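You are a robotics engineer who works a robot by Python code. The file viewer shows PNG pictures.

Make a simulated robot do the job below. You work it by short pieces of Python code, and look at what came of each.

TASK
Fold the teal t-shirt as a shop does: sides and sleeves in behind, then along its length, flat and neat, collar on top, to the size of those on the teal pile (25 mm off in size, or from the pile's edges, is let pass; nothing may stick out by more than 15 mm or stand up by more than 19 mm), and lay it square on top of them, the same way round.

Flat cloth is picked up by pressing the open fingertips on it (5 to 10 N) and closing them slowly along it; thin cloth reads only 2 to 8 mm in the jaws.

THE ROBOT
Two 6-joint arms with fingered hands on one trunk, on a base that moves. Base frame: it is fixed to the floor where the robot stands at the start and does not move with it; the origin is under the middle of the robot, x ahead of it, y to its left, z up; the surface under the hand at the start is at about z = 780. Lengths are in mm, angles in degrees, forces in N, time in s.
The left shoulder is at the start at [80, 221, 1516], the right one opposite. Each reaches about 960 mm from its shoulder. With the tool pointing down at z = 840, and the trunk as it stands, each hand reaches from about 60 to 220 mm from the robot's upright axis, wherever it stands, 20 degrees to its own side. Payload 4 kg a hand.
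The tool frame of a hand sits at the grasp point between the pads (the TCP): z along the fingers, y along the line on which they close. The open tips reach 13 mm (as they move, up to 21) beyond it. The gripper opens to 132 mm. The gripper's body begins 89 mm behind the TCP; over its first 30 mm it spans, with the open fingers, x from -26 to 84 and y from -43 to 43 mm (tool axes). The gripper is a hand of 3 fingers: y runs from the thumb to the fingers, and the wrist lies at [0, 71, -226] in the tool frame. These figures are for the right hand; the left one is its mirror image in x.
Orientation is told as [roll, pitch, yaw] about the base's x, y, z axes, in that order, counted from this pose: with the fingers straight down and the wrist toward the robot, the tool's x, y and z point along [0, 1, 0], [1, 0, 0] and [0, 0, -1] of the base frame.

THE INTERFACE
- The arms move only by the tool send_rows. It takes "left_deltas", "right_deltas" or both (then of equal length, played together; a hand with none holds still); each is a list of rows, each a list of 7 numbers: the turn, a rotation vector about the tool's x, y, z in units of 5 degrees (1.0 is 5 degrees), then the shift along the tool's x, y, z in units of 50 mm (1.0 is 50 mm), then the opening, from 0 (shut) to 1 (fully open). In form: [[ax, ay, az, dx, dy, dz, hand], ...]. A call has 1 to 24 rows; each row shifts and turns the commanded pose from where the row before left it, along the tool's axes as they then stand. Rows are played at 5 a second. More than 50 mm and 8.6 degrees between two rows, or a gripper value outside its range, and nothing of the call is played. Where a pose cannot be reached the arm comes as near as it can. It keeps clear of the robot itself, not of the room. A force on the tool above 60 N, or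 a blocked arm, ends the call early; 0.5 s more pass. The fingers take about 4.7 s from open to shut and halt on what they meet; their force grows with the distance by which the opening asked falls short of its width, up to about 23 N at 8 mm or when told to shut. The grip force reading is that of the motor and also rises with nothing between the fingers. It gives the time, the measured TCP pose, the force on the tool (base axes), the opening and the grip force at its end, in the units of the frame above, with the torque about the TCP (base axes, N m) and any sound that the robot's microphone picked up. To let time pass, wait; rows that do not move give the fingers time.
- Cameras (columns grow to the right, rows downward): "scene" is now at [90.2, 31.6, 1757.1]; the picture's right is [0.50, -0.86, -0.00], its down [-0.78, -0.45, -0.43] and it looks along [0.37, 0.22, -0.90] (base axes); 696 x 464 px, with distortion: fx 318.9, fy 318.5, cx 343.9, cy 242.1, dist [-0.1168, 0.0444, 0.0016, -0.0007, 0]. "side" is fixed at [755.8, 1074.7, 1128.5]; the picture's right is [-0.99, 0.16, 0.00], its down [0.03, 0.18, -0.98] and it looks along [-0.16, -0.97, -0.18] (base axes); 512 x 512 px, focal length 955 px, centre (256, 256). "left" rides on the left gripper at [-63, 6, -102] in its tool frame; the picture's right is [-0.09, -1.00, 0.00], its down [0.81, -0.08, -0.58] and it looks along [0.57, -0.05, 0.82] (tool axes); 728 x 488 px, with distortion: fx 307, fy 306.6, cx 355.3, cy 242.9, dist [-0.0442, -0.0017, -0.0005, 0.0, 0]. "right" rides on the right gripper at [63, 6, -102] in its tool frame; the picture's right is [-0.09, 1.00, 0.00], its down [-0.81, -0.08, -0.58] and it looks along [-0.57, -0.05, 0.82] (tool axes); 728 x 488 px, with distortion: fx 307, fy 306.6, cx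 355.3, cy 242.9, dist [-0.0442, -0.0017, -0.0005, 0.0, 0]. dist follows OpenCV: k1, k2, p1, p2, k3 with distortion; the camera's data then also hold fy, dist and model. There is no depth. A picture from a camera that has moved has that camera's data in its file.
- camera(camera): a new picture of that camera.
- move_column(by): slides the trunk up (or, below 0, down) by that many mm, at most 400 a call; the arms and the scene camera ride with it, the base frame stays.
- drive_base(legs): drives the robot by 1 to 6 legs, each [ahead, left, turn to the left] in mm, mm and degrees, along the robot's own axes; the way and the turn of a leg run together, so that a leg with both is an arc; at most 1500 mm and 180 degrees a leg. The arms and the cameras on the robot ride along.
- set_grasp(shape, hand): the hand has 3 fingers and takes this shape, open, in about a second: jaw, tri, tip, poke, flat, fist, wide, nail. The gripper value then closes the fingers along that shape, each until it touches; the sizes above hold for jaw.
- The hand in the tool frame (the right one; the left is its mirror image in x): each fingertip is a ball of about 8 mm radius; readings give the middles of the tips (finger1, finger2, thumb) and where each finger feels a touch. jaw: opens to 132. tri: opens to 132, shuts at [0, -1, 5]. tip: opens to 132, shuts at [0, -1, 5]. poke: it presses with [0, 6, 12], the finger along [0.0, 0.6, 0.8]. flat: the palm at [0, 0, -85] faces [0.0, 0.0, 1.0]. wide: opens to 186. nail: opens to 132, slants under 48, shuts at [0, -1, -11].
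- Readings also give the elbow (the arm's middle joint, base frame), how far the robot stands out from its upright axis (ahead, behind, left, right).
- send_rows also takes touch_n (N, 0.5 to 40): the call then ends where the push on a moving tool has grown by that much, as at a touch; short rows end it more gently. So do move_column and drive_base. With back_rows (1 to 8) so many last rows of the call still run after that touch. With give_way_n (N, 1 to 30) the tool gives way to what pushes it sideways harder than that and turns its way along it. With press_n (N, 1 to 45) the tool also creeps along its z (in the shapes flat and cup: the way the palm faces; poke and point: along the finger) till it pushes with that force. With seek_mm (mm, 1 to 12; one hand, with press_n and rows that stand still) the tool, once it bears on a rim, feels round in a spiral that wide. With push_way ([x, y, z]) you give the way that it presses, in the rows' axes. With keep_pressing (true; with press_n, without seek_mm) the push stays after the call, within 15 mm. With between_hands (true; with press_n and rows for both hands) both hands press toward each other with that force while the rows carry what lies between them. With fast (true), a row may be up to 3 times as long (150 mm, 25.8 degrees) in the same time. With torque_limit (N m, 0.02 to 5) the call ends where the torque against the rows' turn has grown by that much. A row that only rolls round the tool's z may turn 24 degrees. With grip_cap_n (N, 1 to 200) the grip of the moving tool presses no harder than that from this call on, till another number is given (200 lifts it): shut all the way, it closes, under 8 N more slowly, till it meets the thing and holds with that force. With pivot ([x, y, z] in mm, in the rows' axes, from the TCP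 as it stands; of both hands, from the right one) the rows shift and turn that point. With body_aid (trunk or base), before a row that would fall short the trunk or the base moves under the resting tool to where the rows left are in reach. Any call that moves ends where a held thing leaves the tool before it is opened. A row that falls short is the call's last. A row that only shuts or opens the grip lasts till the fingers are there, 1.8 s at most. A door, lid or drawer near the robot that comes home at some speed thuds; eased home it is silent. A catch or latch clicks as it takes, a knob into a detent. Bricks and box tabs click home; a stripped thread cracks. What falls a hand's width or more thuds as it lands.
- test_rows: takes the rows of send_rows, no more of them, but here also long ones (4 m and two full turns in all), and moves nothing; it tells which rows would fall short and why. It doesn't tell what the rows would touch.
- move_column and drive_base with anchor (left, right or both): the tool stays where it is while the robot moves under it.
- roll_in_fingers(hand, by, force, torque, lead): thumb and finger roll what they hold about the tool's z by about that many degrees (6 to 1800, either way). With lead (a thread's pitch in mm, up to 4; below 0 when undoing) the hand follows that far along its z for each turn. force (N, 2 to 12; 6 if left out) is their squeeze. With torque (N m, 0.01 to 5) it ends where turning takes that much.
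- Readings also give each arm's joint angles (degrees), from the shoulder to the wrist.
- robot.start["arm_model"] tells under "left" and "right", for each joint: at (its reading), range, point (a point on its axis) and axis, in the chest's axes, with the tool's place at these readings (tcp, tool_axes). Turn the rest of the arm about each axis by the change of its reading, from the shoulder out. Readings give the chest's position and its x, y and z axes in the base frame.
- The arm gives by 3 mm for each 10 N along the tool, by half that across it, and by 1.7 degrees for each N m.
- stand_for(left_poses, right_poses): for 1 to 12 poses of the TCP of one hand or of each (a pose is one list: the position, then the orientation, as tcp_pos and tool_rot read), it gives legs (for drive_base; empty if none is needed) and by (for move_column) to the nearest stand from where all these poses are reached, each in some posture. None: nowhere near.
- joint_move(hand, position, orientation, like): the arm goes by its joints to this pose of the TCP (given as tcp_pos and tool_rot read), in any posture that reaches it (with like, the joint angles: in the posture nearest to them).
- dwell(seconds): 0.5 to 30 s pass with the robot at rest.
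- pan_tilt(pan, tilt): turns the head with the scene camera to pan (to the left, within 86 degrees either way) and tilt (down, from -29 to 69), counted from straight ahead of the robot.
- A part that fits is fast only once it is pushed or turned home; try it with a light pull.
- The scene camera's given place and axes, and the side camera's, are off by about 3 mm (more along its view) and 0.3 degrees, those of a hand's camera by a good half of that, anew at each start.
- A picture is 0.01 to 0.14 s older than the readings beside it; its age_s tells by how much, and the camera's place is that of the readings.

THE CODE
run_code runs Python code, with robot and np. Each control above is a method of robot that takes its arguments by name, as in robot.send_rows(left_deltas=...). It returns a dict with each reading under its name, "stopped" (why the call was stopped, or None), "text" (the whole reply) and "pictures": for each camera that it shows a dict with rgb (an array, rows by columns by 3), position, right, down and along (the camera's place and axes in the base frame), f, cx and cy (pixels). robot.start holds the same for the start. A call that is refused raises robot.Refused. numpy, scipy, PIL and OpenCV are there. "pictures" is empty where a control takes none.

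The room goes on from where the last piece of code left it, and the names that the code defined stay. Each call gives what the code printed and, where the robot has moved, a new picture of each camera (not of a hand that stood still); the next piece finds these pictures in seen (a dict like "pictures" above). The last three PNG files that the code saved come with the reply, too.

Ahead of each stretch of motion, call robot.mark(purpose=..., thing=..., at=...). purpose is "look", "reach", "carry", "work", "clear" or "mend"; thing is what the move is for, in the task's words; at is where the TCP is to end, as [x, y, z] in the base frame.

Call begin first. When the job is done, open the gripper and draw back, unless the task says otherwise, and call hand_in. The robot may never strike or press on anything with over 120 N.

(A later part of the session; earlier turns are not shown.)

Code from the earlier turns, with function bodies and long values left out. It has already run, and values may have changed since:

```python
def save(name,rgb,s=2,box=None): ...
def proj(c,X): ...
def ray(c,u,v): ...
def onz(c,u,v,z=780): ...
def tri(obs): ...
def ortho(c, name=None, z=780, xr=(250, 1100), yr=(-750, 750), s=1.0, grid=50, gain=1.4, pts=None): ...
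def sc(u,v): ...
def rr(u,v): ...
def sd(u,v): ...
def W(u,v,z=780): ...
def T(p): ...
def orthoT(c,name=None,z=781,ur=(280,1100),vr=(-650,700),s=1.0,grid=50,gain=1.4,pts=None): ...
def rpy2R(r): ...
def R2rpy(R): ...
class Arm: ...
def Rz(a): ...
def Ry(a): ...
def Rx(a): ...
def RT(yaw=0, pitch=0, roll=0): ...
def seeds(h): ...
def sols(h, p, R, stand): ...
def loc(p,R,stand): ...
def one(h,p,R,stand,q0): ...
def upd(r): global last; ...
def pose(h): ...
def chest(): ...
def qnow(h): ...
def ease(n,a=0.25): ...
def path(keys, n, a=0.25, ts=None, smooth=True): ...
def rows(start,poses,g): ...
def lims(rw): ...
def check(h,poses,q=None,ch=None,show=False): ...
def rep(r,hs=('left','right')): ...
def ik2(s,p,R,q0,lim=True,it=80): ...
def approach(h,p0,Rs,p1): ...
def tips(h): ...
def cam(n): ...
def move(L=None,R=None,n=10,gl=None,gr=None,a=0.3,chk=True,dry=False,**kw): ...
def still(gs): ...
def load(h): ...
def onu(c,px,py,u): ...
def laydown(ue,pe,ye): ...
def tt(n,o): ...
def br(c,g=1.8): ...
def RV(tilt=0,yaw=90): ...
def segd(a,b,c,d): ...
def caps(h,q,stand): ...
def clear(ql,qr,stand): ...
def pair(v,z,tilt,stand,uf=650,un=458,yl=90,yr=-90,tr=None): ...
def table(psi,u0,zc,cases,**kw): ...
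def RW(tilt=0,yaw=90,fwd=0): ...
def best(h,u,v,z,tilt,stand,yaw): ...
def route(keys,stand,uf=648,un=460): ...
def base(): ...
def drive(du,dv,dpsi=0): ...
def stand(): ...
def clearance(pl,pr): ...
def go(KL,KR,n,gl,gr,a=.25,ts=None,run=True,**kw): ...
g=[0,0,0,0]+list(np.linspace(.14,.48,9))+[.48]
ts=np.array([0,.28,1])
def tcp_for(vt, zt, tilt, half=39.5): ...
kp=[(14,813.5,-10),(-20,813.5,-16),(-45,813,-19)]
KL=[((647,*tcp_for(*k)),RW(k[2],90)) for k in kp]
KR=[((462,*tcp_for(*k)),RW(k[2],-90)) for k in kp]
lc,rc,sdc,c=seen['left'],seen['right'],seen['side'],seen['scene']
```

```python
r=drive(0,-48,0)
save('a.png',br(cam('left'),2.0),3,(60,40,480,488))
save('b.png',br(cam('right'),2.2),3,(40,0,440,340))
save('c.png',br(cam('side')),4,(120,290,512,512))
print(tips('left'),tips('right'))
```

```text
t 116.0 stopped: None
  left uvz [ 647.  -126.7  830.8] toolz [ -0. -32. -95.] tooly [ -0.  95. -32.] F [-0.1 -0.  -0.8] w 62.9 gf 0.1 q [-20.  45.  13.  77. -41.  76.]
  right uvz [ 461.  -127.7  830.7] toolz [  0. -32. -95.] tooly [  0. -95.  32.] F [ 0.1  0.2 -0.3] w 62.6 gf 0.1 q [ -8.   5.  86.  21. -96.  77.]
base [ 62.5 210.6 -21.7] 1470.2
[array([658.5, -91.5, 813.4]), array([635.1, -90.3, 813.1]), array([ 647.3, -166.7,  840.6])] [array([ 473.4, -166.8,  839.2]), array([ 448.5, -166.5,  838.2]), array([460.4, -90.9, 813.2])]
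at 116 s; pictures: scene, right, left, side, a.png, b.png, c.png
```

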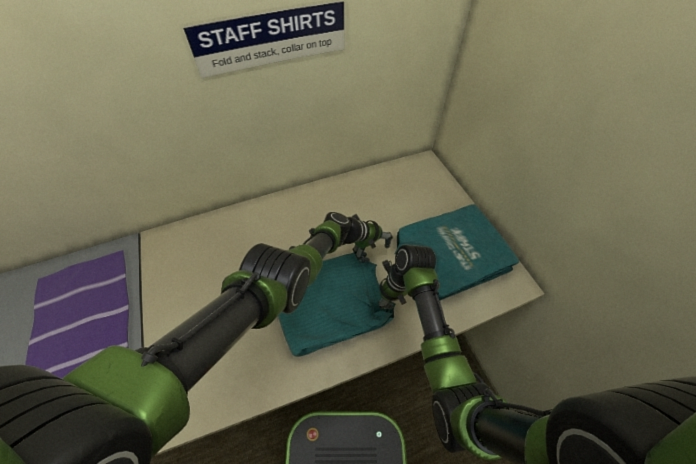

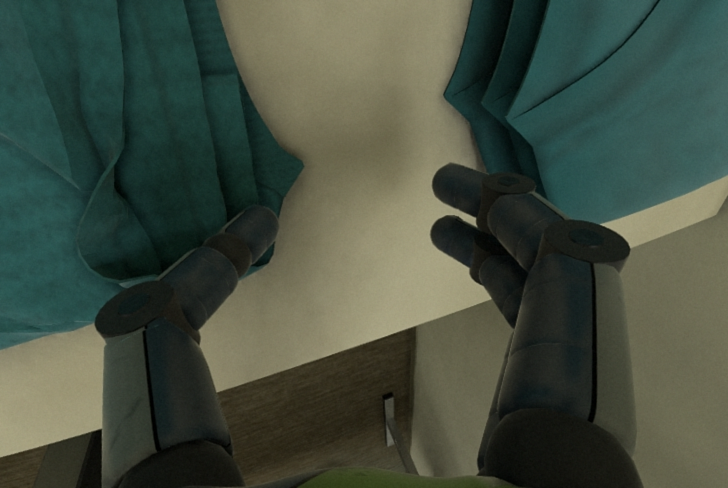

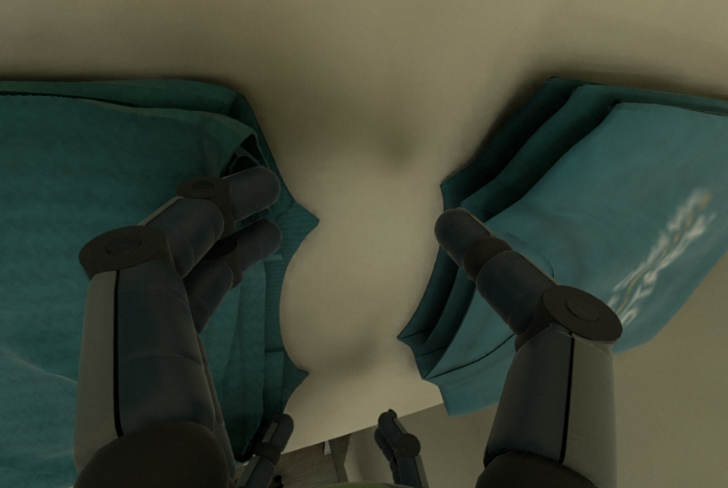

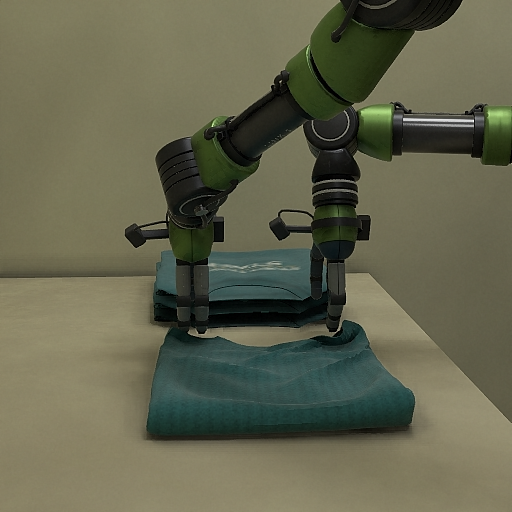

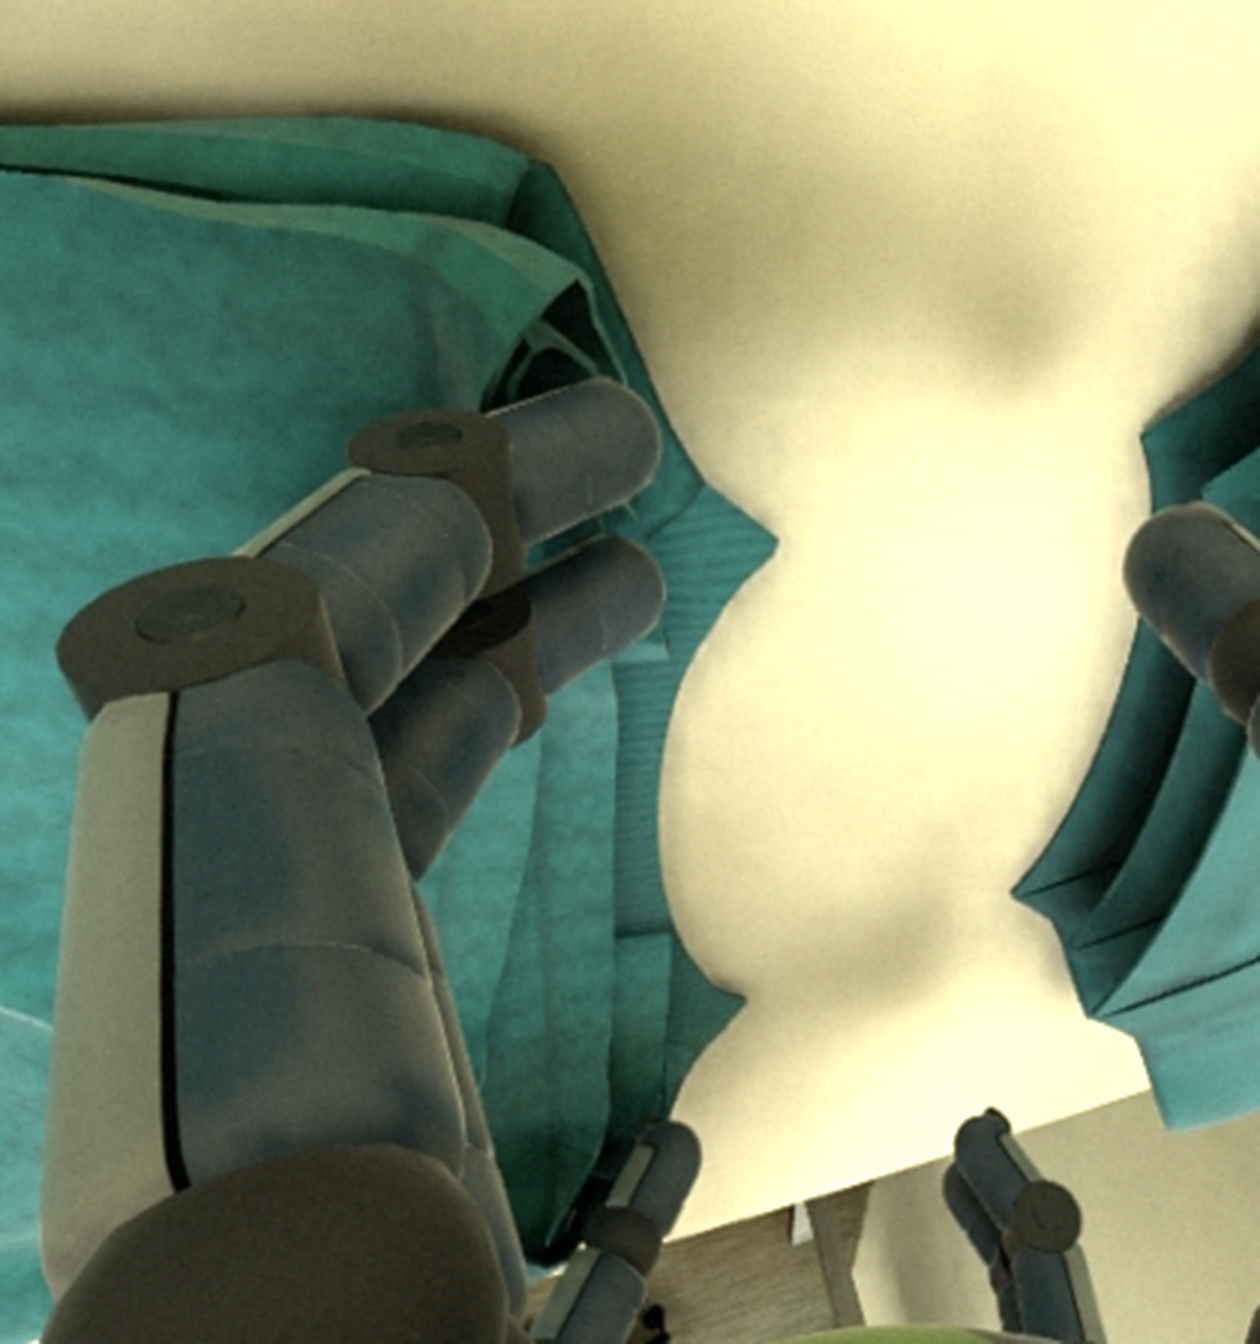

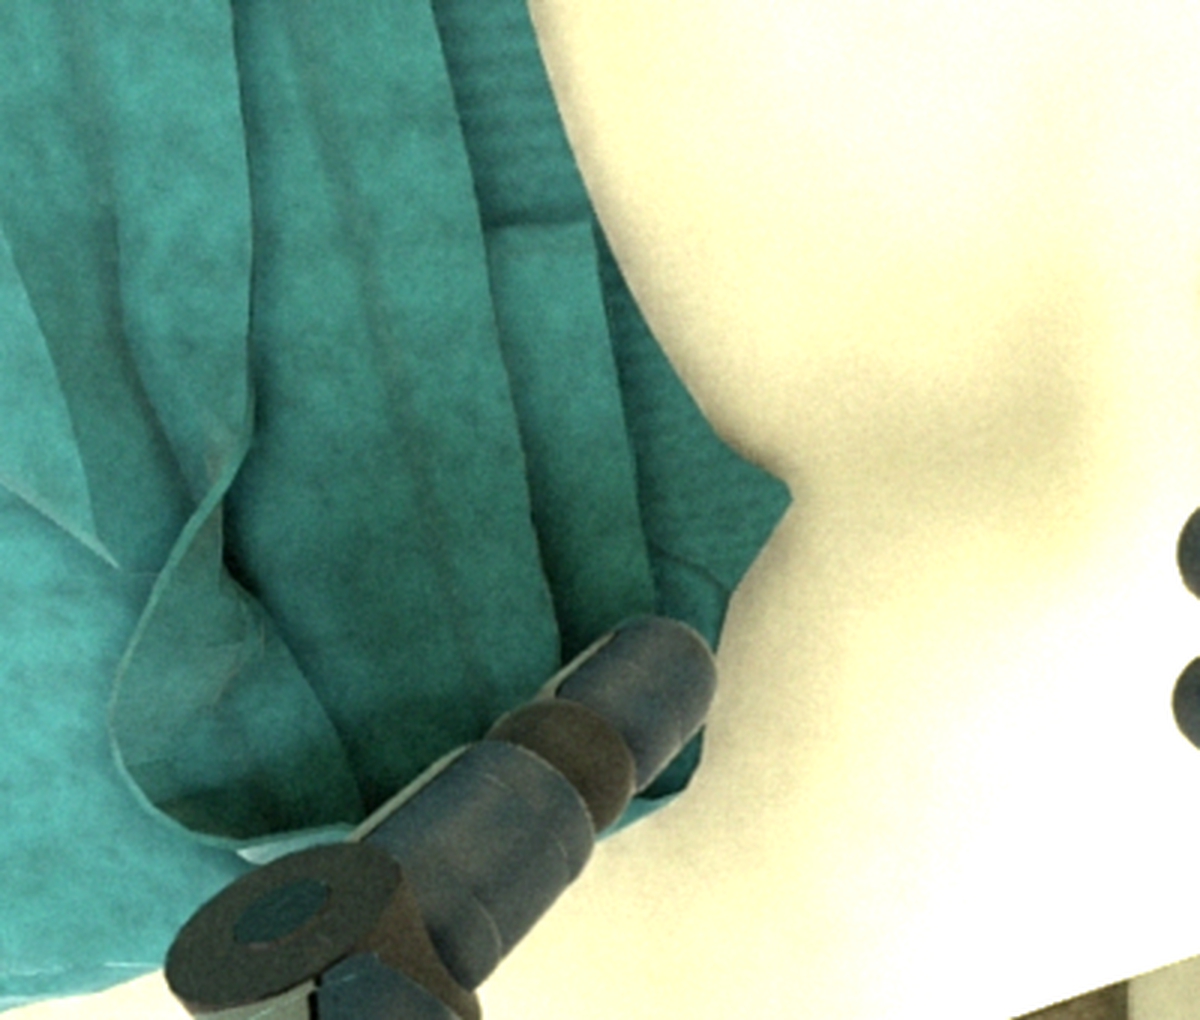

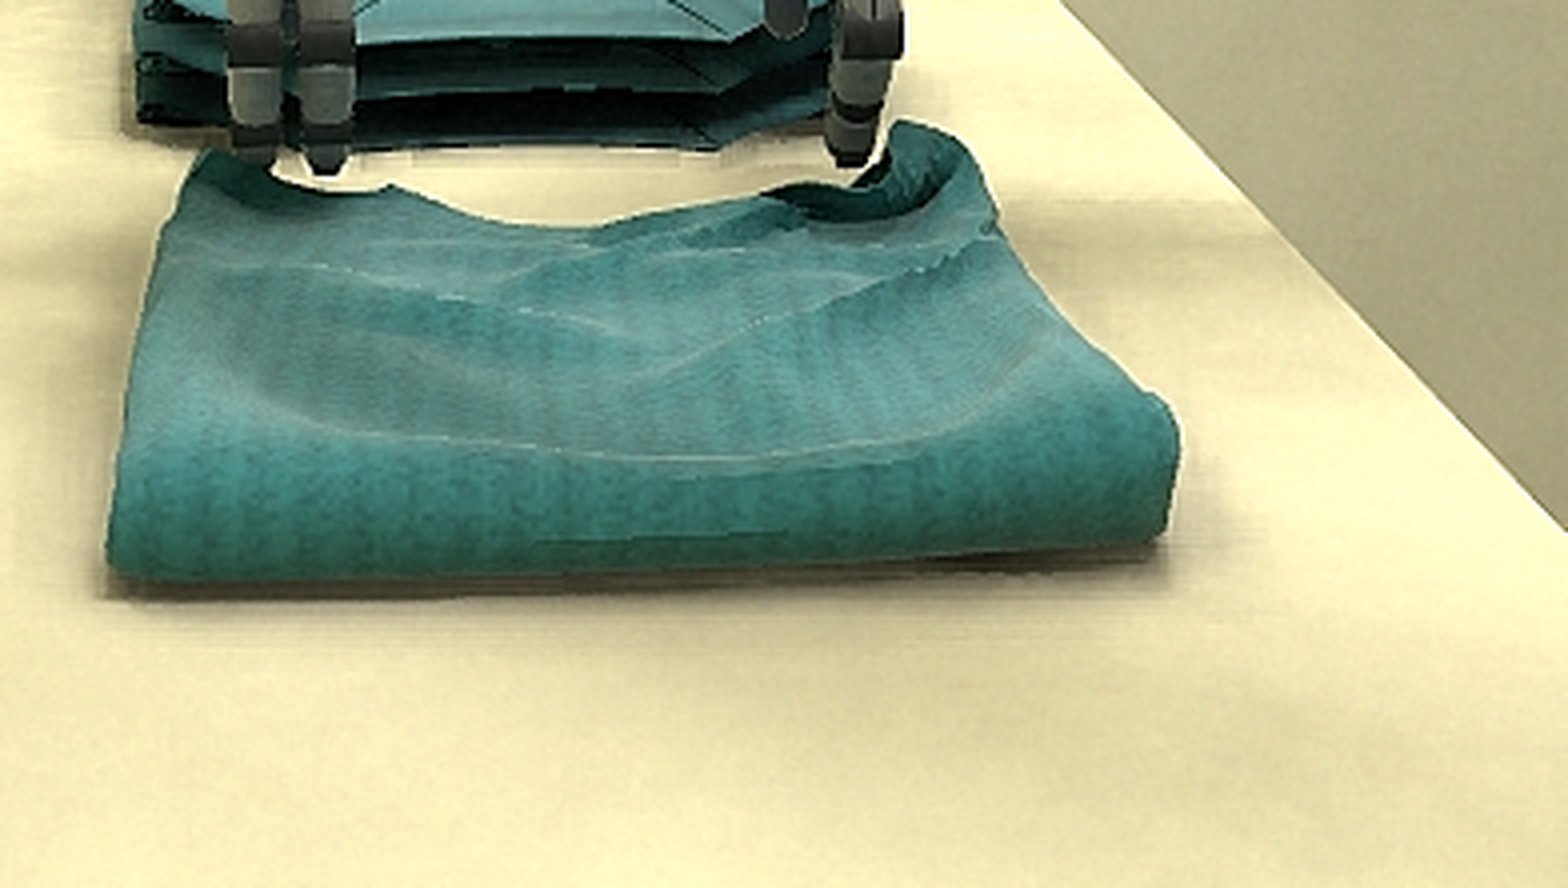

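```python
robot.mark(purpose="mend",thing="teal t-shirt",at=[float(x) for x in W(440,-130,828)])
def tipkey(h,u,vt,zt,tilt,fwd=0):
    R=RW(tilt,90 if h=='left' else -90,fwd); off=np.array([0,39.5 if h=='left' else -39.5,4.7])
    return (np.array([u,vt,zt])-R@off,R)
KL=[tipkey('left',648,-84,845,-19,2),tipkey('left',664,-25,846,-19,6),tipkey('left',668,-12,817,-19,7)]
KR=[tipkey('right',459,-84,848,-19),tipkey('right',446,-5,848,-19),tipkey('right',442,10,817,-19)]
r=go(KL,KR,12,.48,.48,a=.2)
if r and r['stopped'] is None:
    KL=[tipkey('left',669,-50,813,-19,7),tipkey('left',670,-88,809,-19,8)]
    KR=[tipkey('right',440,-40,814,-19),tipkey('right',437,-92,810,-19)]
    r=go(KL,KR,12,.48,.48,a=.2)
save('a.png',br(cam('left'),2.0),3,(60,40,480,488))
save('b.png',br(cam('right'),2.2),3,(40,0,440,340))
save('c.png',br(cam('side')),4,(120,290,512,512))
```

```text
left err 0.0 margin 22.9 max dq 11.5 end q [-13.  24.  52.  61. -48.  92.]
right err 0.0 margin 13.9 max dq 2.7 end q [-22.   0.  92.  21. -92.  92.]
  arm-arm 45.0 wall 436.0
  lims (np.float64(0.8), np.float64(15.3)) (np.float64(0.1), np.float64(18.4))
t 119.7 stopped: None
  left uvz [667.2 -48.8 834.3] toolz [ 12. -32. -94.] tooly [  0.  95. -32.] F [-0.1  0.3 -0.3] w 62.9 gf 0.0 q [-14.  24.  52.  61. -48.  92.]
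  right uvz [442.4 -26.3 833.9] toolz [  0. -33. -95.] tooly [  0. -95.  33.] F [-0.3  0.6  0. ] w 62.6 gf 0.1 q [-22.   0.  92.  21. -92.  91.]
left err 0.0 margin 20.4 max dq 3.9 end q [-20.  40.  22.  75. -36.  76.]
right err 0.0 margin 18.7 max dq 1.5 end q [ -7.   1.  90.  20. -96.  77.]
  arm-arm 70.0 wall 436.0
  lims (np.float64(0.2), np.float64(7.4)) (np.float64(0.0), np.float64(9.9))
t 123.4 stopped: None
  left uvz [ 669.9 -123.8  826.9] toolz [ 14. -32. -94.] tooly [ -0.  94. -33.] F [ 0.1 -0.1 -1. ] w 62.9 gf 0.1 q [-20.  40.  22.  75. -36.  75.]
  right uvz [ 436.6 -128.2  827. ] toolz [  0. -32. -95.] tooly [  0. -95.  32.] F [ 0.1  1.  -0.1] w 63.1 gf 0.1 q [ -7.   1.  90.  20. -96.  77.]
at 123 s; pictures: scene, right, left, side, a.png, b.png, c.png
```

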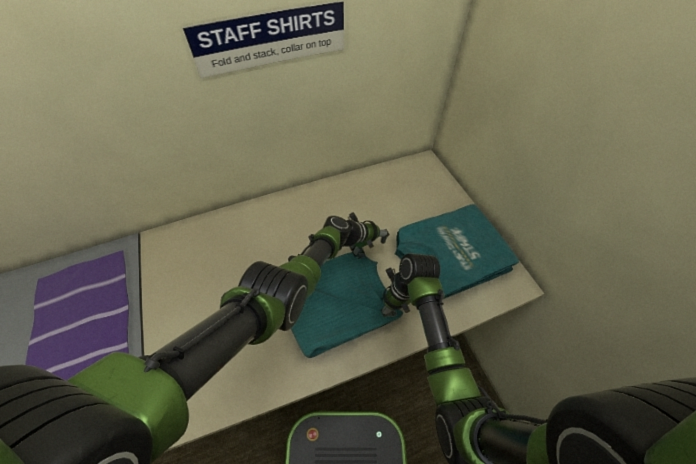

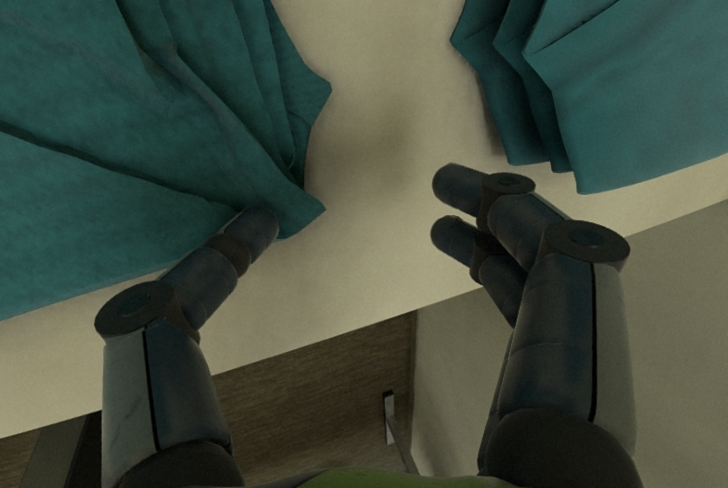

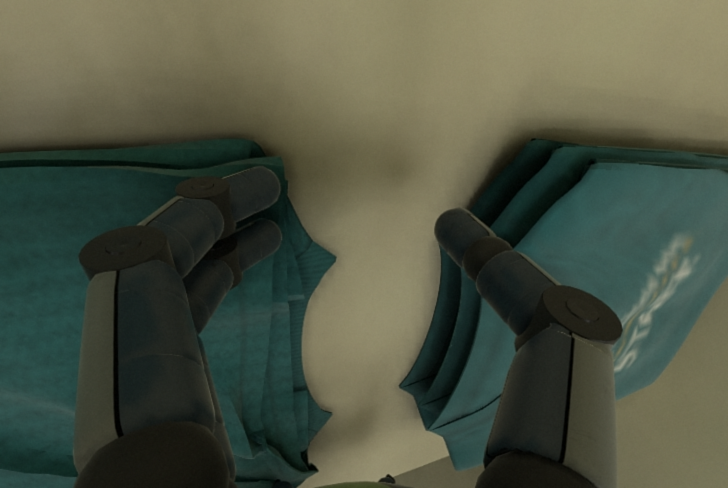

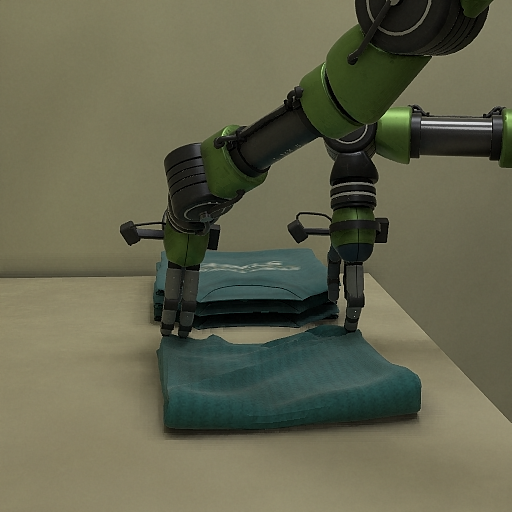

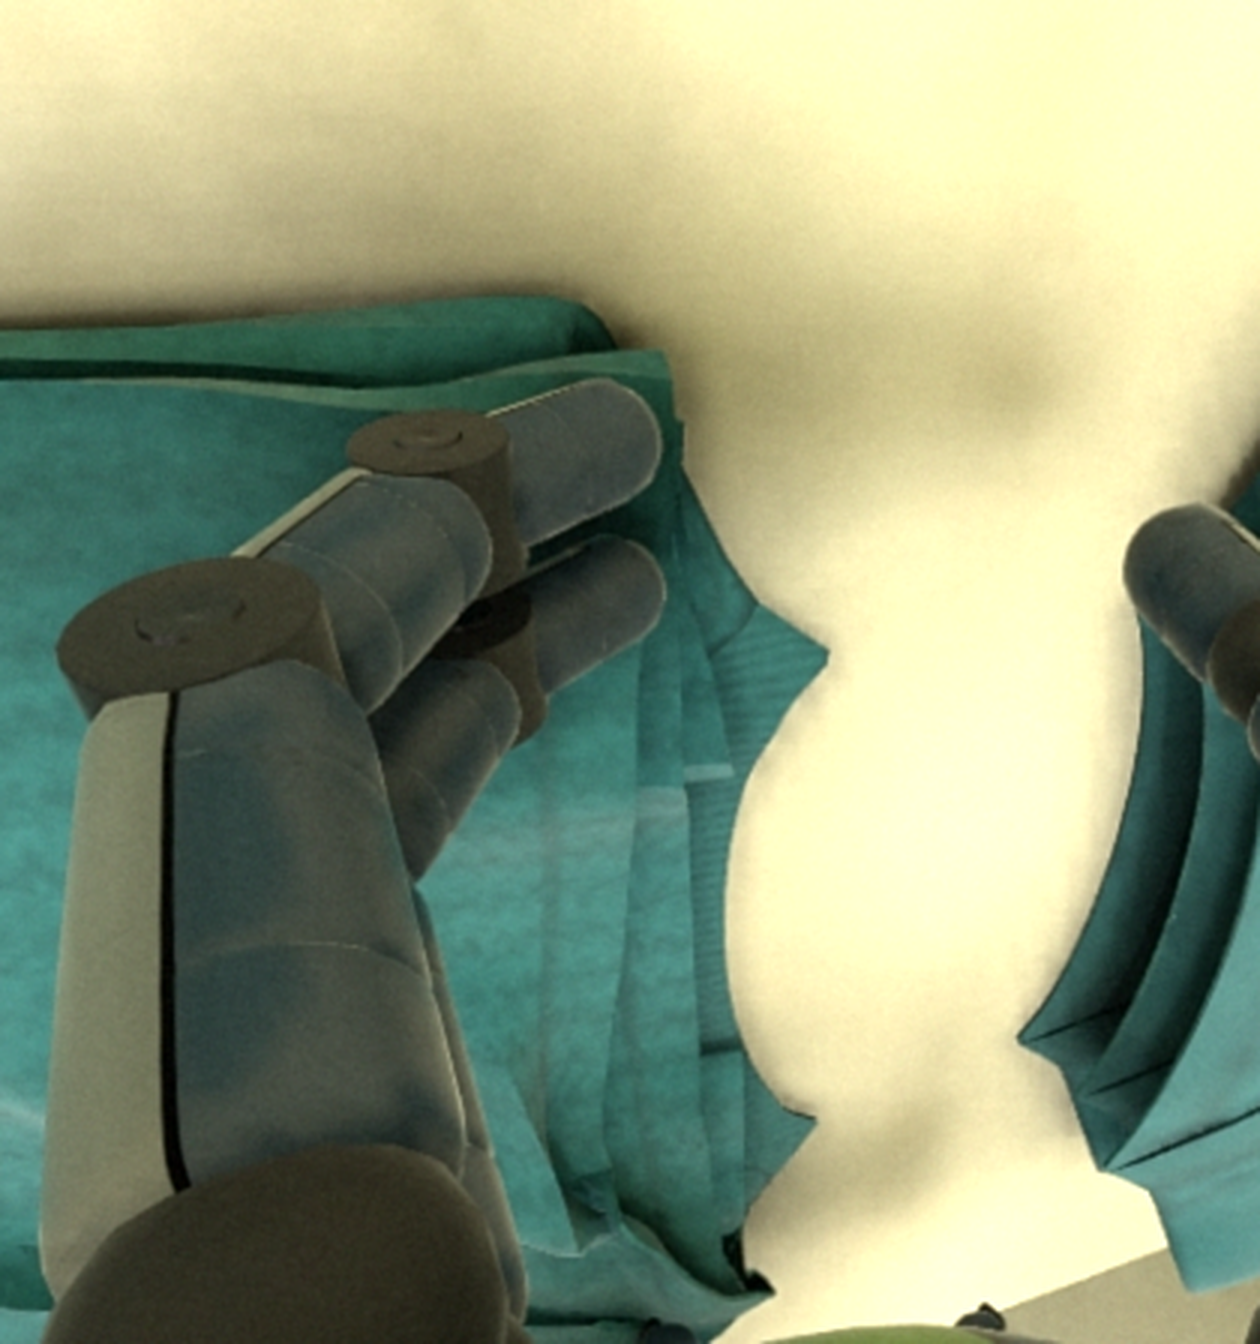

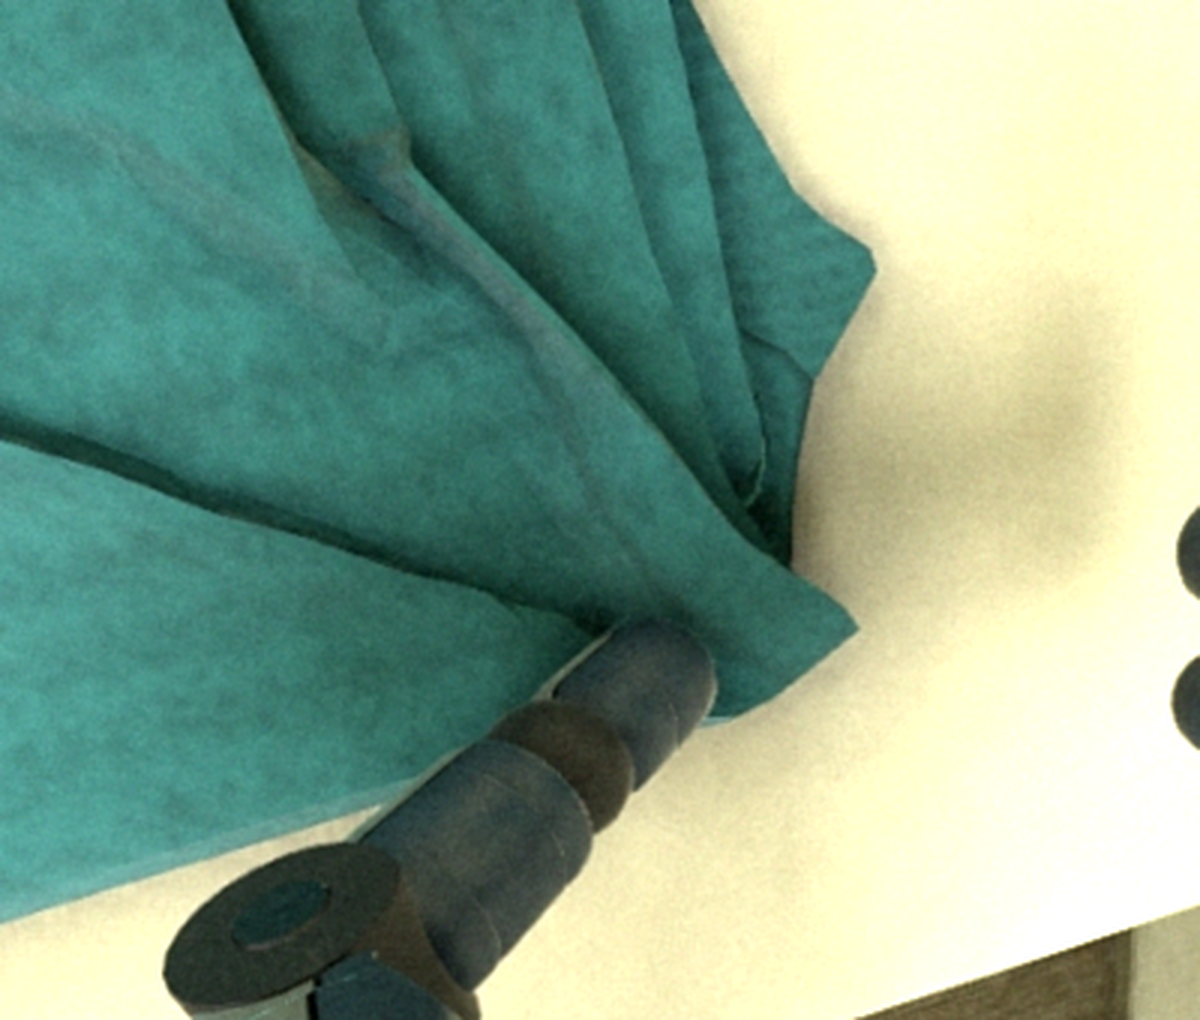

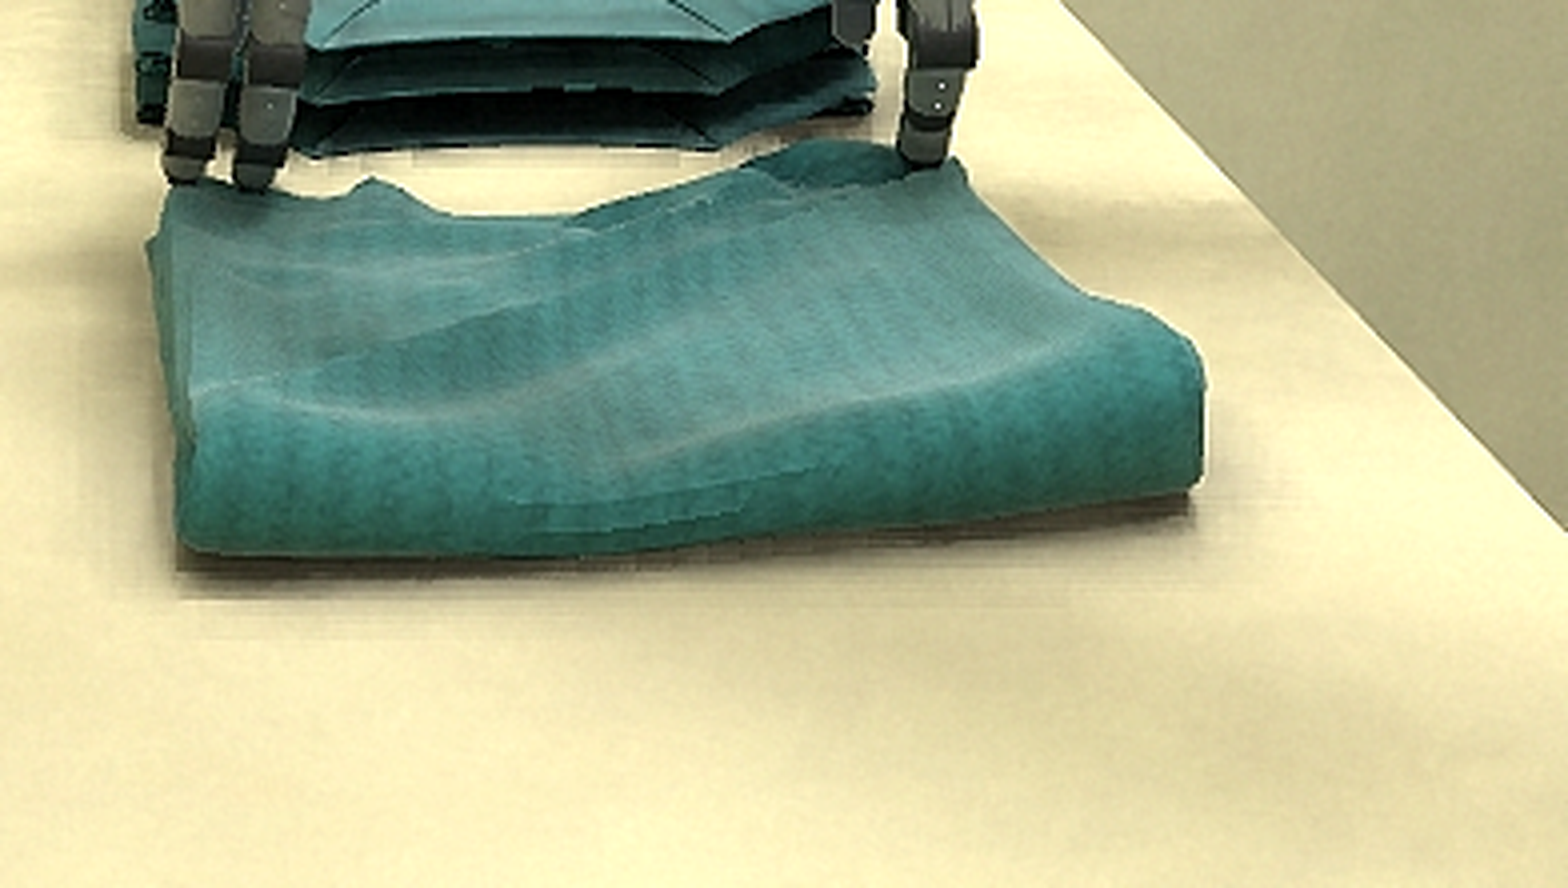

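```python
robot.mark(purpose="clear",thing="teal t-shirt",at=[float(x) for x in W(445,-20,930)])
pl,Rl=pose('left');pr,Rr_=pose('right')
r=go([(pl+[0,0,35],Rl),((655,-20,930),RW(-15,90))],[(pr+[0,0,35],Rr_),((450,-20,930),RW(-15,-90))],10,.48,.48,a=.25)
c,cl,cr=cam('scene'),cam('left'),cam('right')
orthoT(c,'a.png',z=795,ur=(350,750),vr=(-250,300),s=2.2,grid=25,gain=1.8)
orthoT(cl,'b.png',z=795,ur=(350,750),vr=(-250,300),s=2.2,grid=25,gain=1.8)
orthoT(cr,'c.png',z=795,ur=(350,750),vr=(-250,300),s=2.2,grid=25,gain=1.8)
```

```text
left err 0.0 margin 27.2 max dq 8.3 end q [-11.  21.  75.  48. -68. 115.]
right err 0.0 margin 6.9 max dq 3.8 end q [ -21.    3.  106.   26. -107.   97.]
  arm-arm 65.0 wall 435.0
  lims (np.float64(1.4), np.float64(25.1)) (np.float64(0.6), np.float64(25.9))
t 126.6 stopped: None
  left uvz [654.6 -20.  930.3] toolz [  0. -26. -97.] tooly [  0.  97. -26.] F [-0.6 -0.5 -0.4] w 62.9 gf 0.0 q [-11.  21.  75.  48. -67. 115.]
  right uvz [450.4 -19.5 930.3] toolz [  0. -26. -97.] tooly [ -0. -97.  26.] F [-0.2  0.2 -0.5] w 62.4 gf 0.0 q [ -21.    2.  106.   26. -106.   97.]
at 127 s; pictures: scene, right, left, side, a.png, b.png, c.png
```

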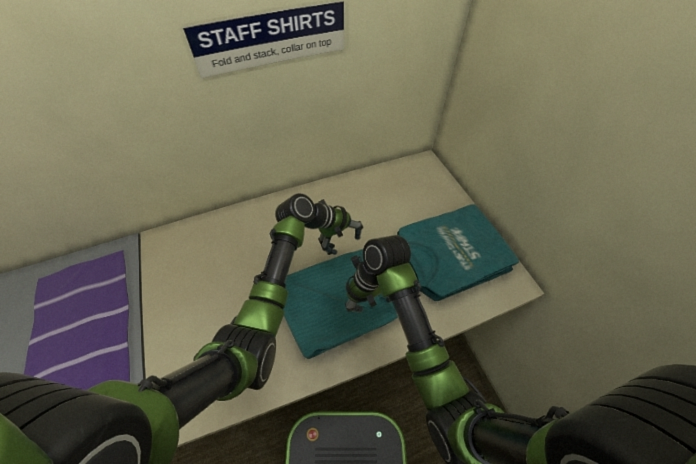

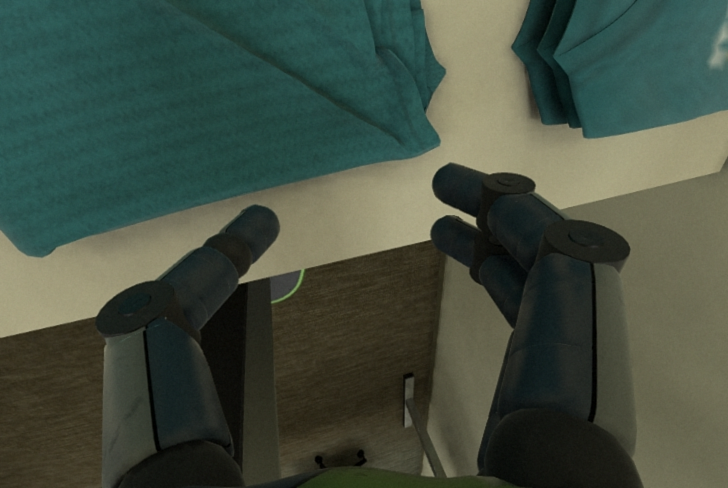

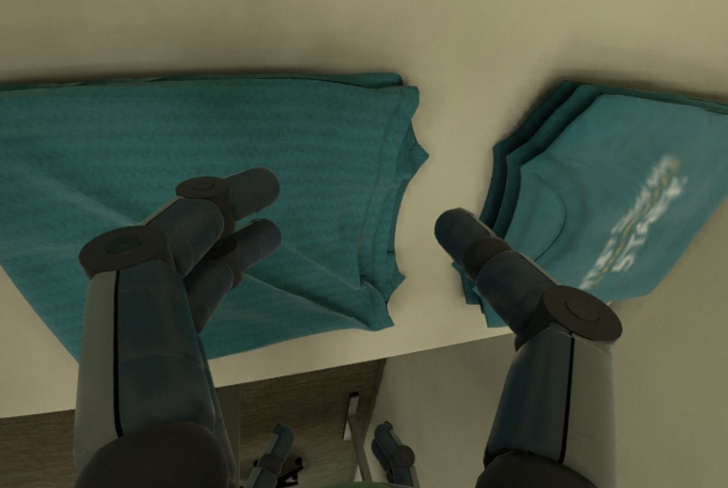

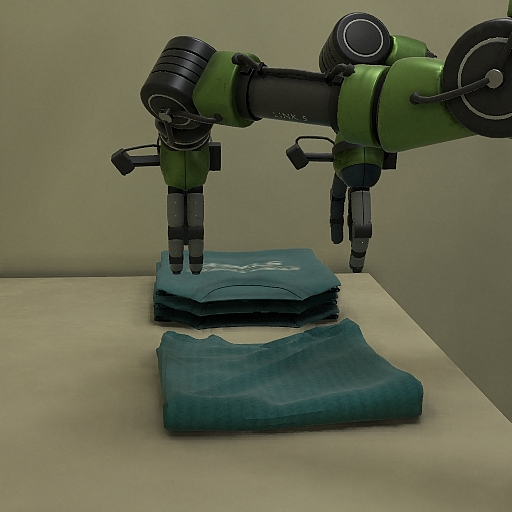

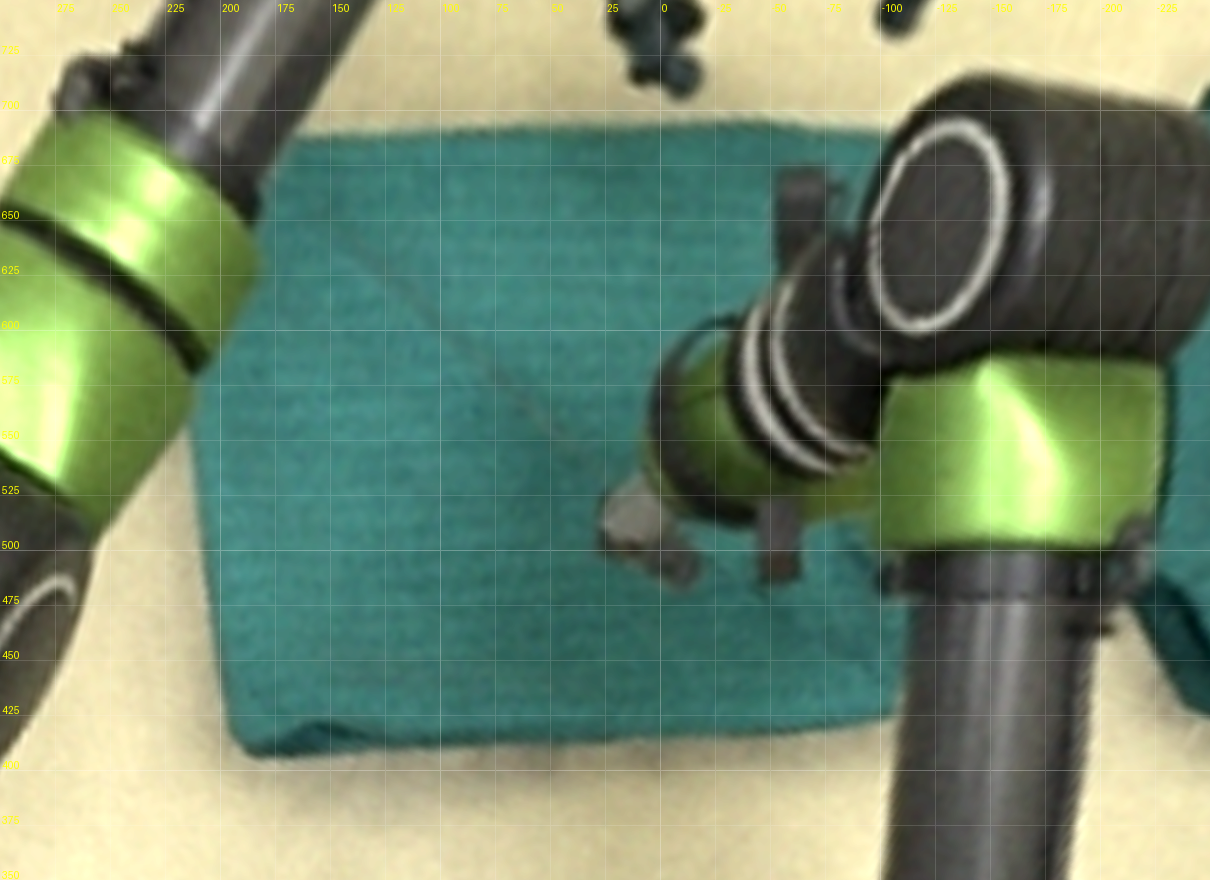

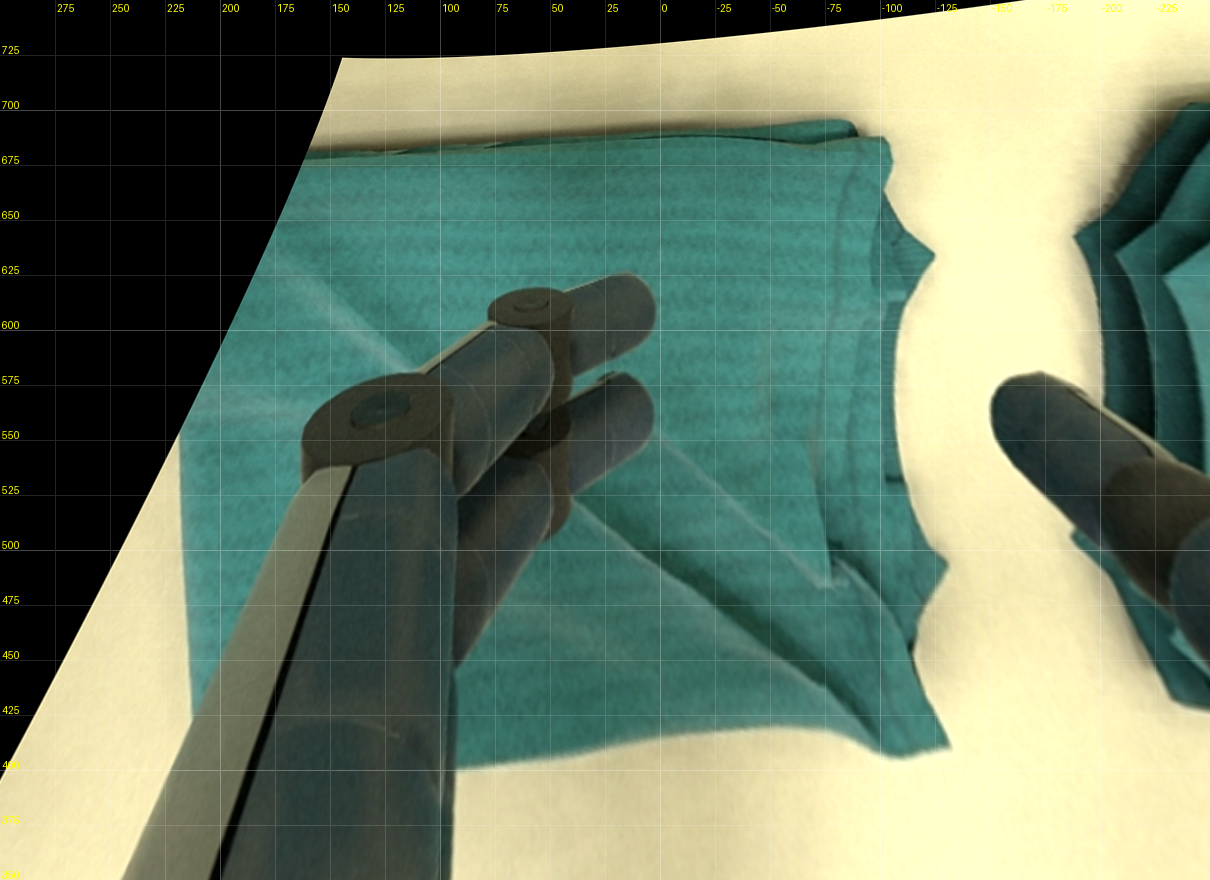

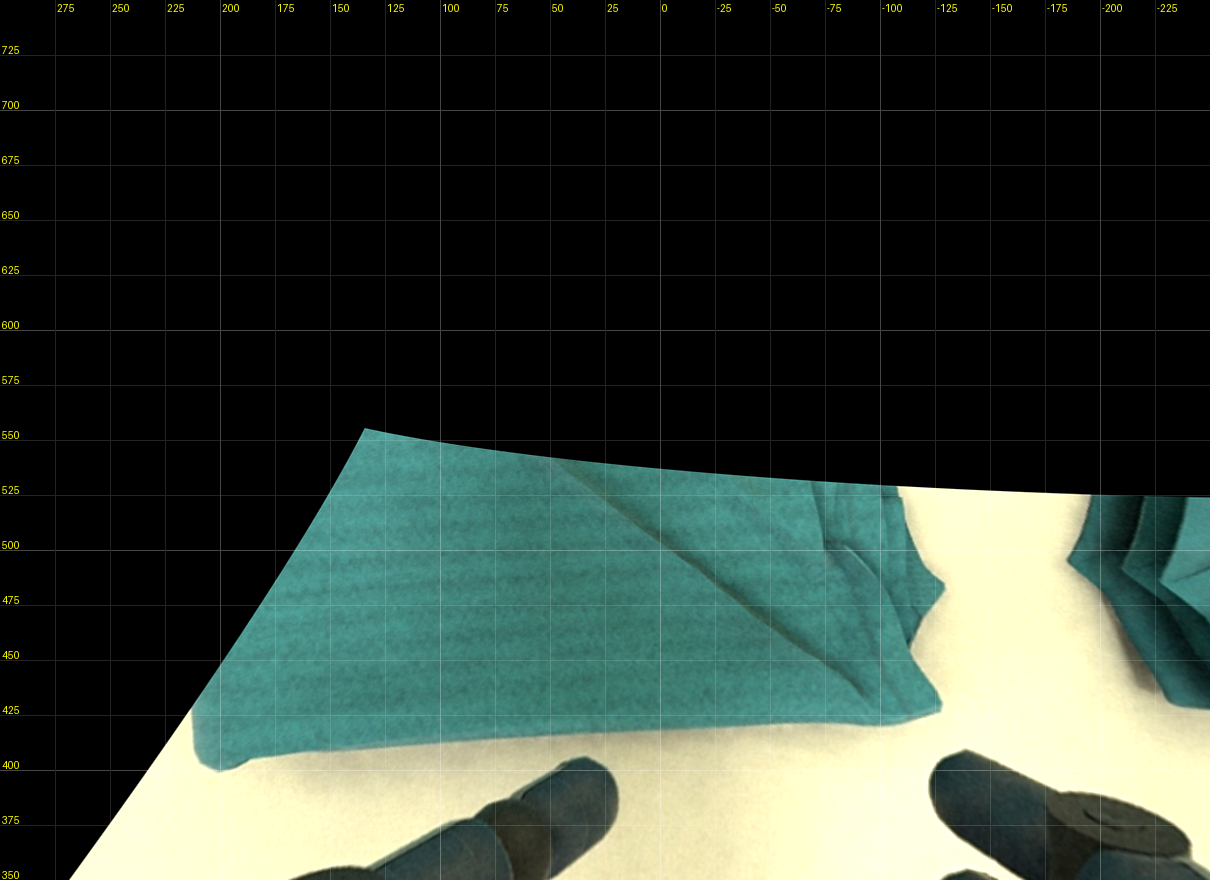

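```python
S13=dict(seen)
YA=2.9
def RP(h,tilt,fwd=0,ya=None): return Rz(YA if ya is None else ya)@RW(tilt,90 if h=='left' else -90,fwd)
def okey(h,u,vo,zo,tilt,half,fwd=0,ya=None):  # pose from the place of the tip on the +v side
    R=RP(h,tilt,fwd,ya); off=np.array([0,half if h=='left' else -half,4.7])
    return (np.array([u,vo,zo])-R@off,R)
robot.mark(purpose="reach",thing="teal t-shirt",at=[float(x) for x in W(452,185,800)])
r=go([((645,120,905),RP('left',-20)),okey('left',635,240,835,-25,33)],[((450,110,905),RP('right',-20)),okey('right',451,228,835,-25,33)],12,np.linspace(.48,.38,12),np.linspace(.48,.38,12))
if r:
    c,cl,cr=cam('scene'),cam('left'),cam('right')
    orthoT(cl,'a.png',z=797,ur=(380,720),vr=(80,300),s=3,grid=25,gain=1.8,pts=[[t] for t in tips('left')+tips('right')])
    orthoT(cr,'b.png',z=797,ur=(380,720),vr=(80,300),s=3,grid=25,gain=1.8,pts=[[t] for t in tips('left')+tips('right')])
    save('c.png',br(cam('side')),4,(120,290,512,512))
    print(tips('left'),tips('right'))
```

```text
left err 0.0 margin 31.7 max dq 4.1 end q [ 20.   5.  80.  65. -83.  87.]
right err 0.0 margin 8.7 max dq 4.7 end q [-55.  14.  79.  13. -85. 120.]
  arm-arm 26.0 wall 537.0
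  lims (np.float64(1.2), np.float64(25.5)) (np.float64(1.2), np.float64(24.2))
t 130.3 stopped: None
  left uvz [636.8 212.8 852.3] toolz [  2. -42. -91.] tooly [ -5.  91. -42.] F [-0.9 -0.9 -0.9] w 49.9 gf 0.0 q [ 20.   5.  79.  65. -83.  87.]
  right uvz [452.5 199.5 852.6] toolz [  2. -43. -90.] tooly [  4. -90.  43.] F [-0.   0.3  0.3] w 50.4 gf 0.0 q [-55.  14.  78.  13. -84. 120.]
[array([648.1, 240.6, 833.7]), array([623.5, 238.8, 833.8]), array([638.8, 180.2, 862.9])] [array([465.3, 167.2, 861.8]), array([441.9, 167. , 862.1]), array([451.2, 228.2, 835. ])]
at 130 s; pictures: scene, right, left, side, a.png, b.png, c.png
```

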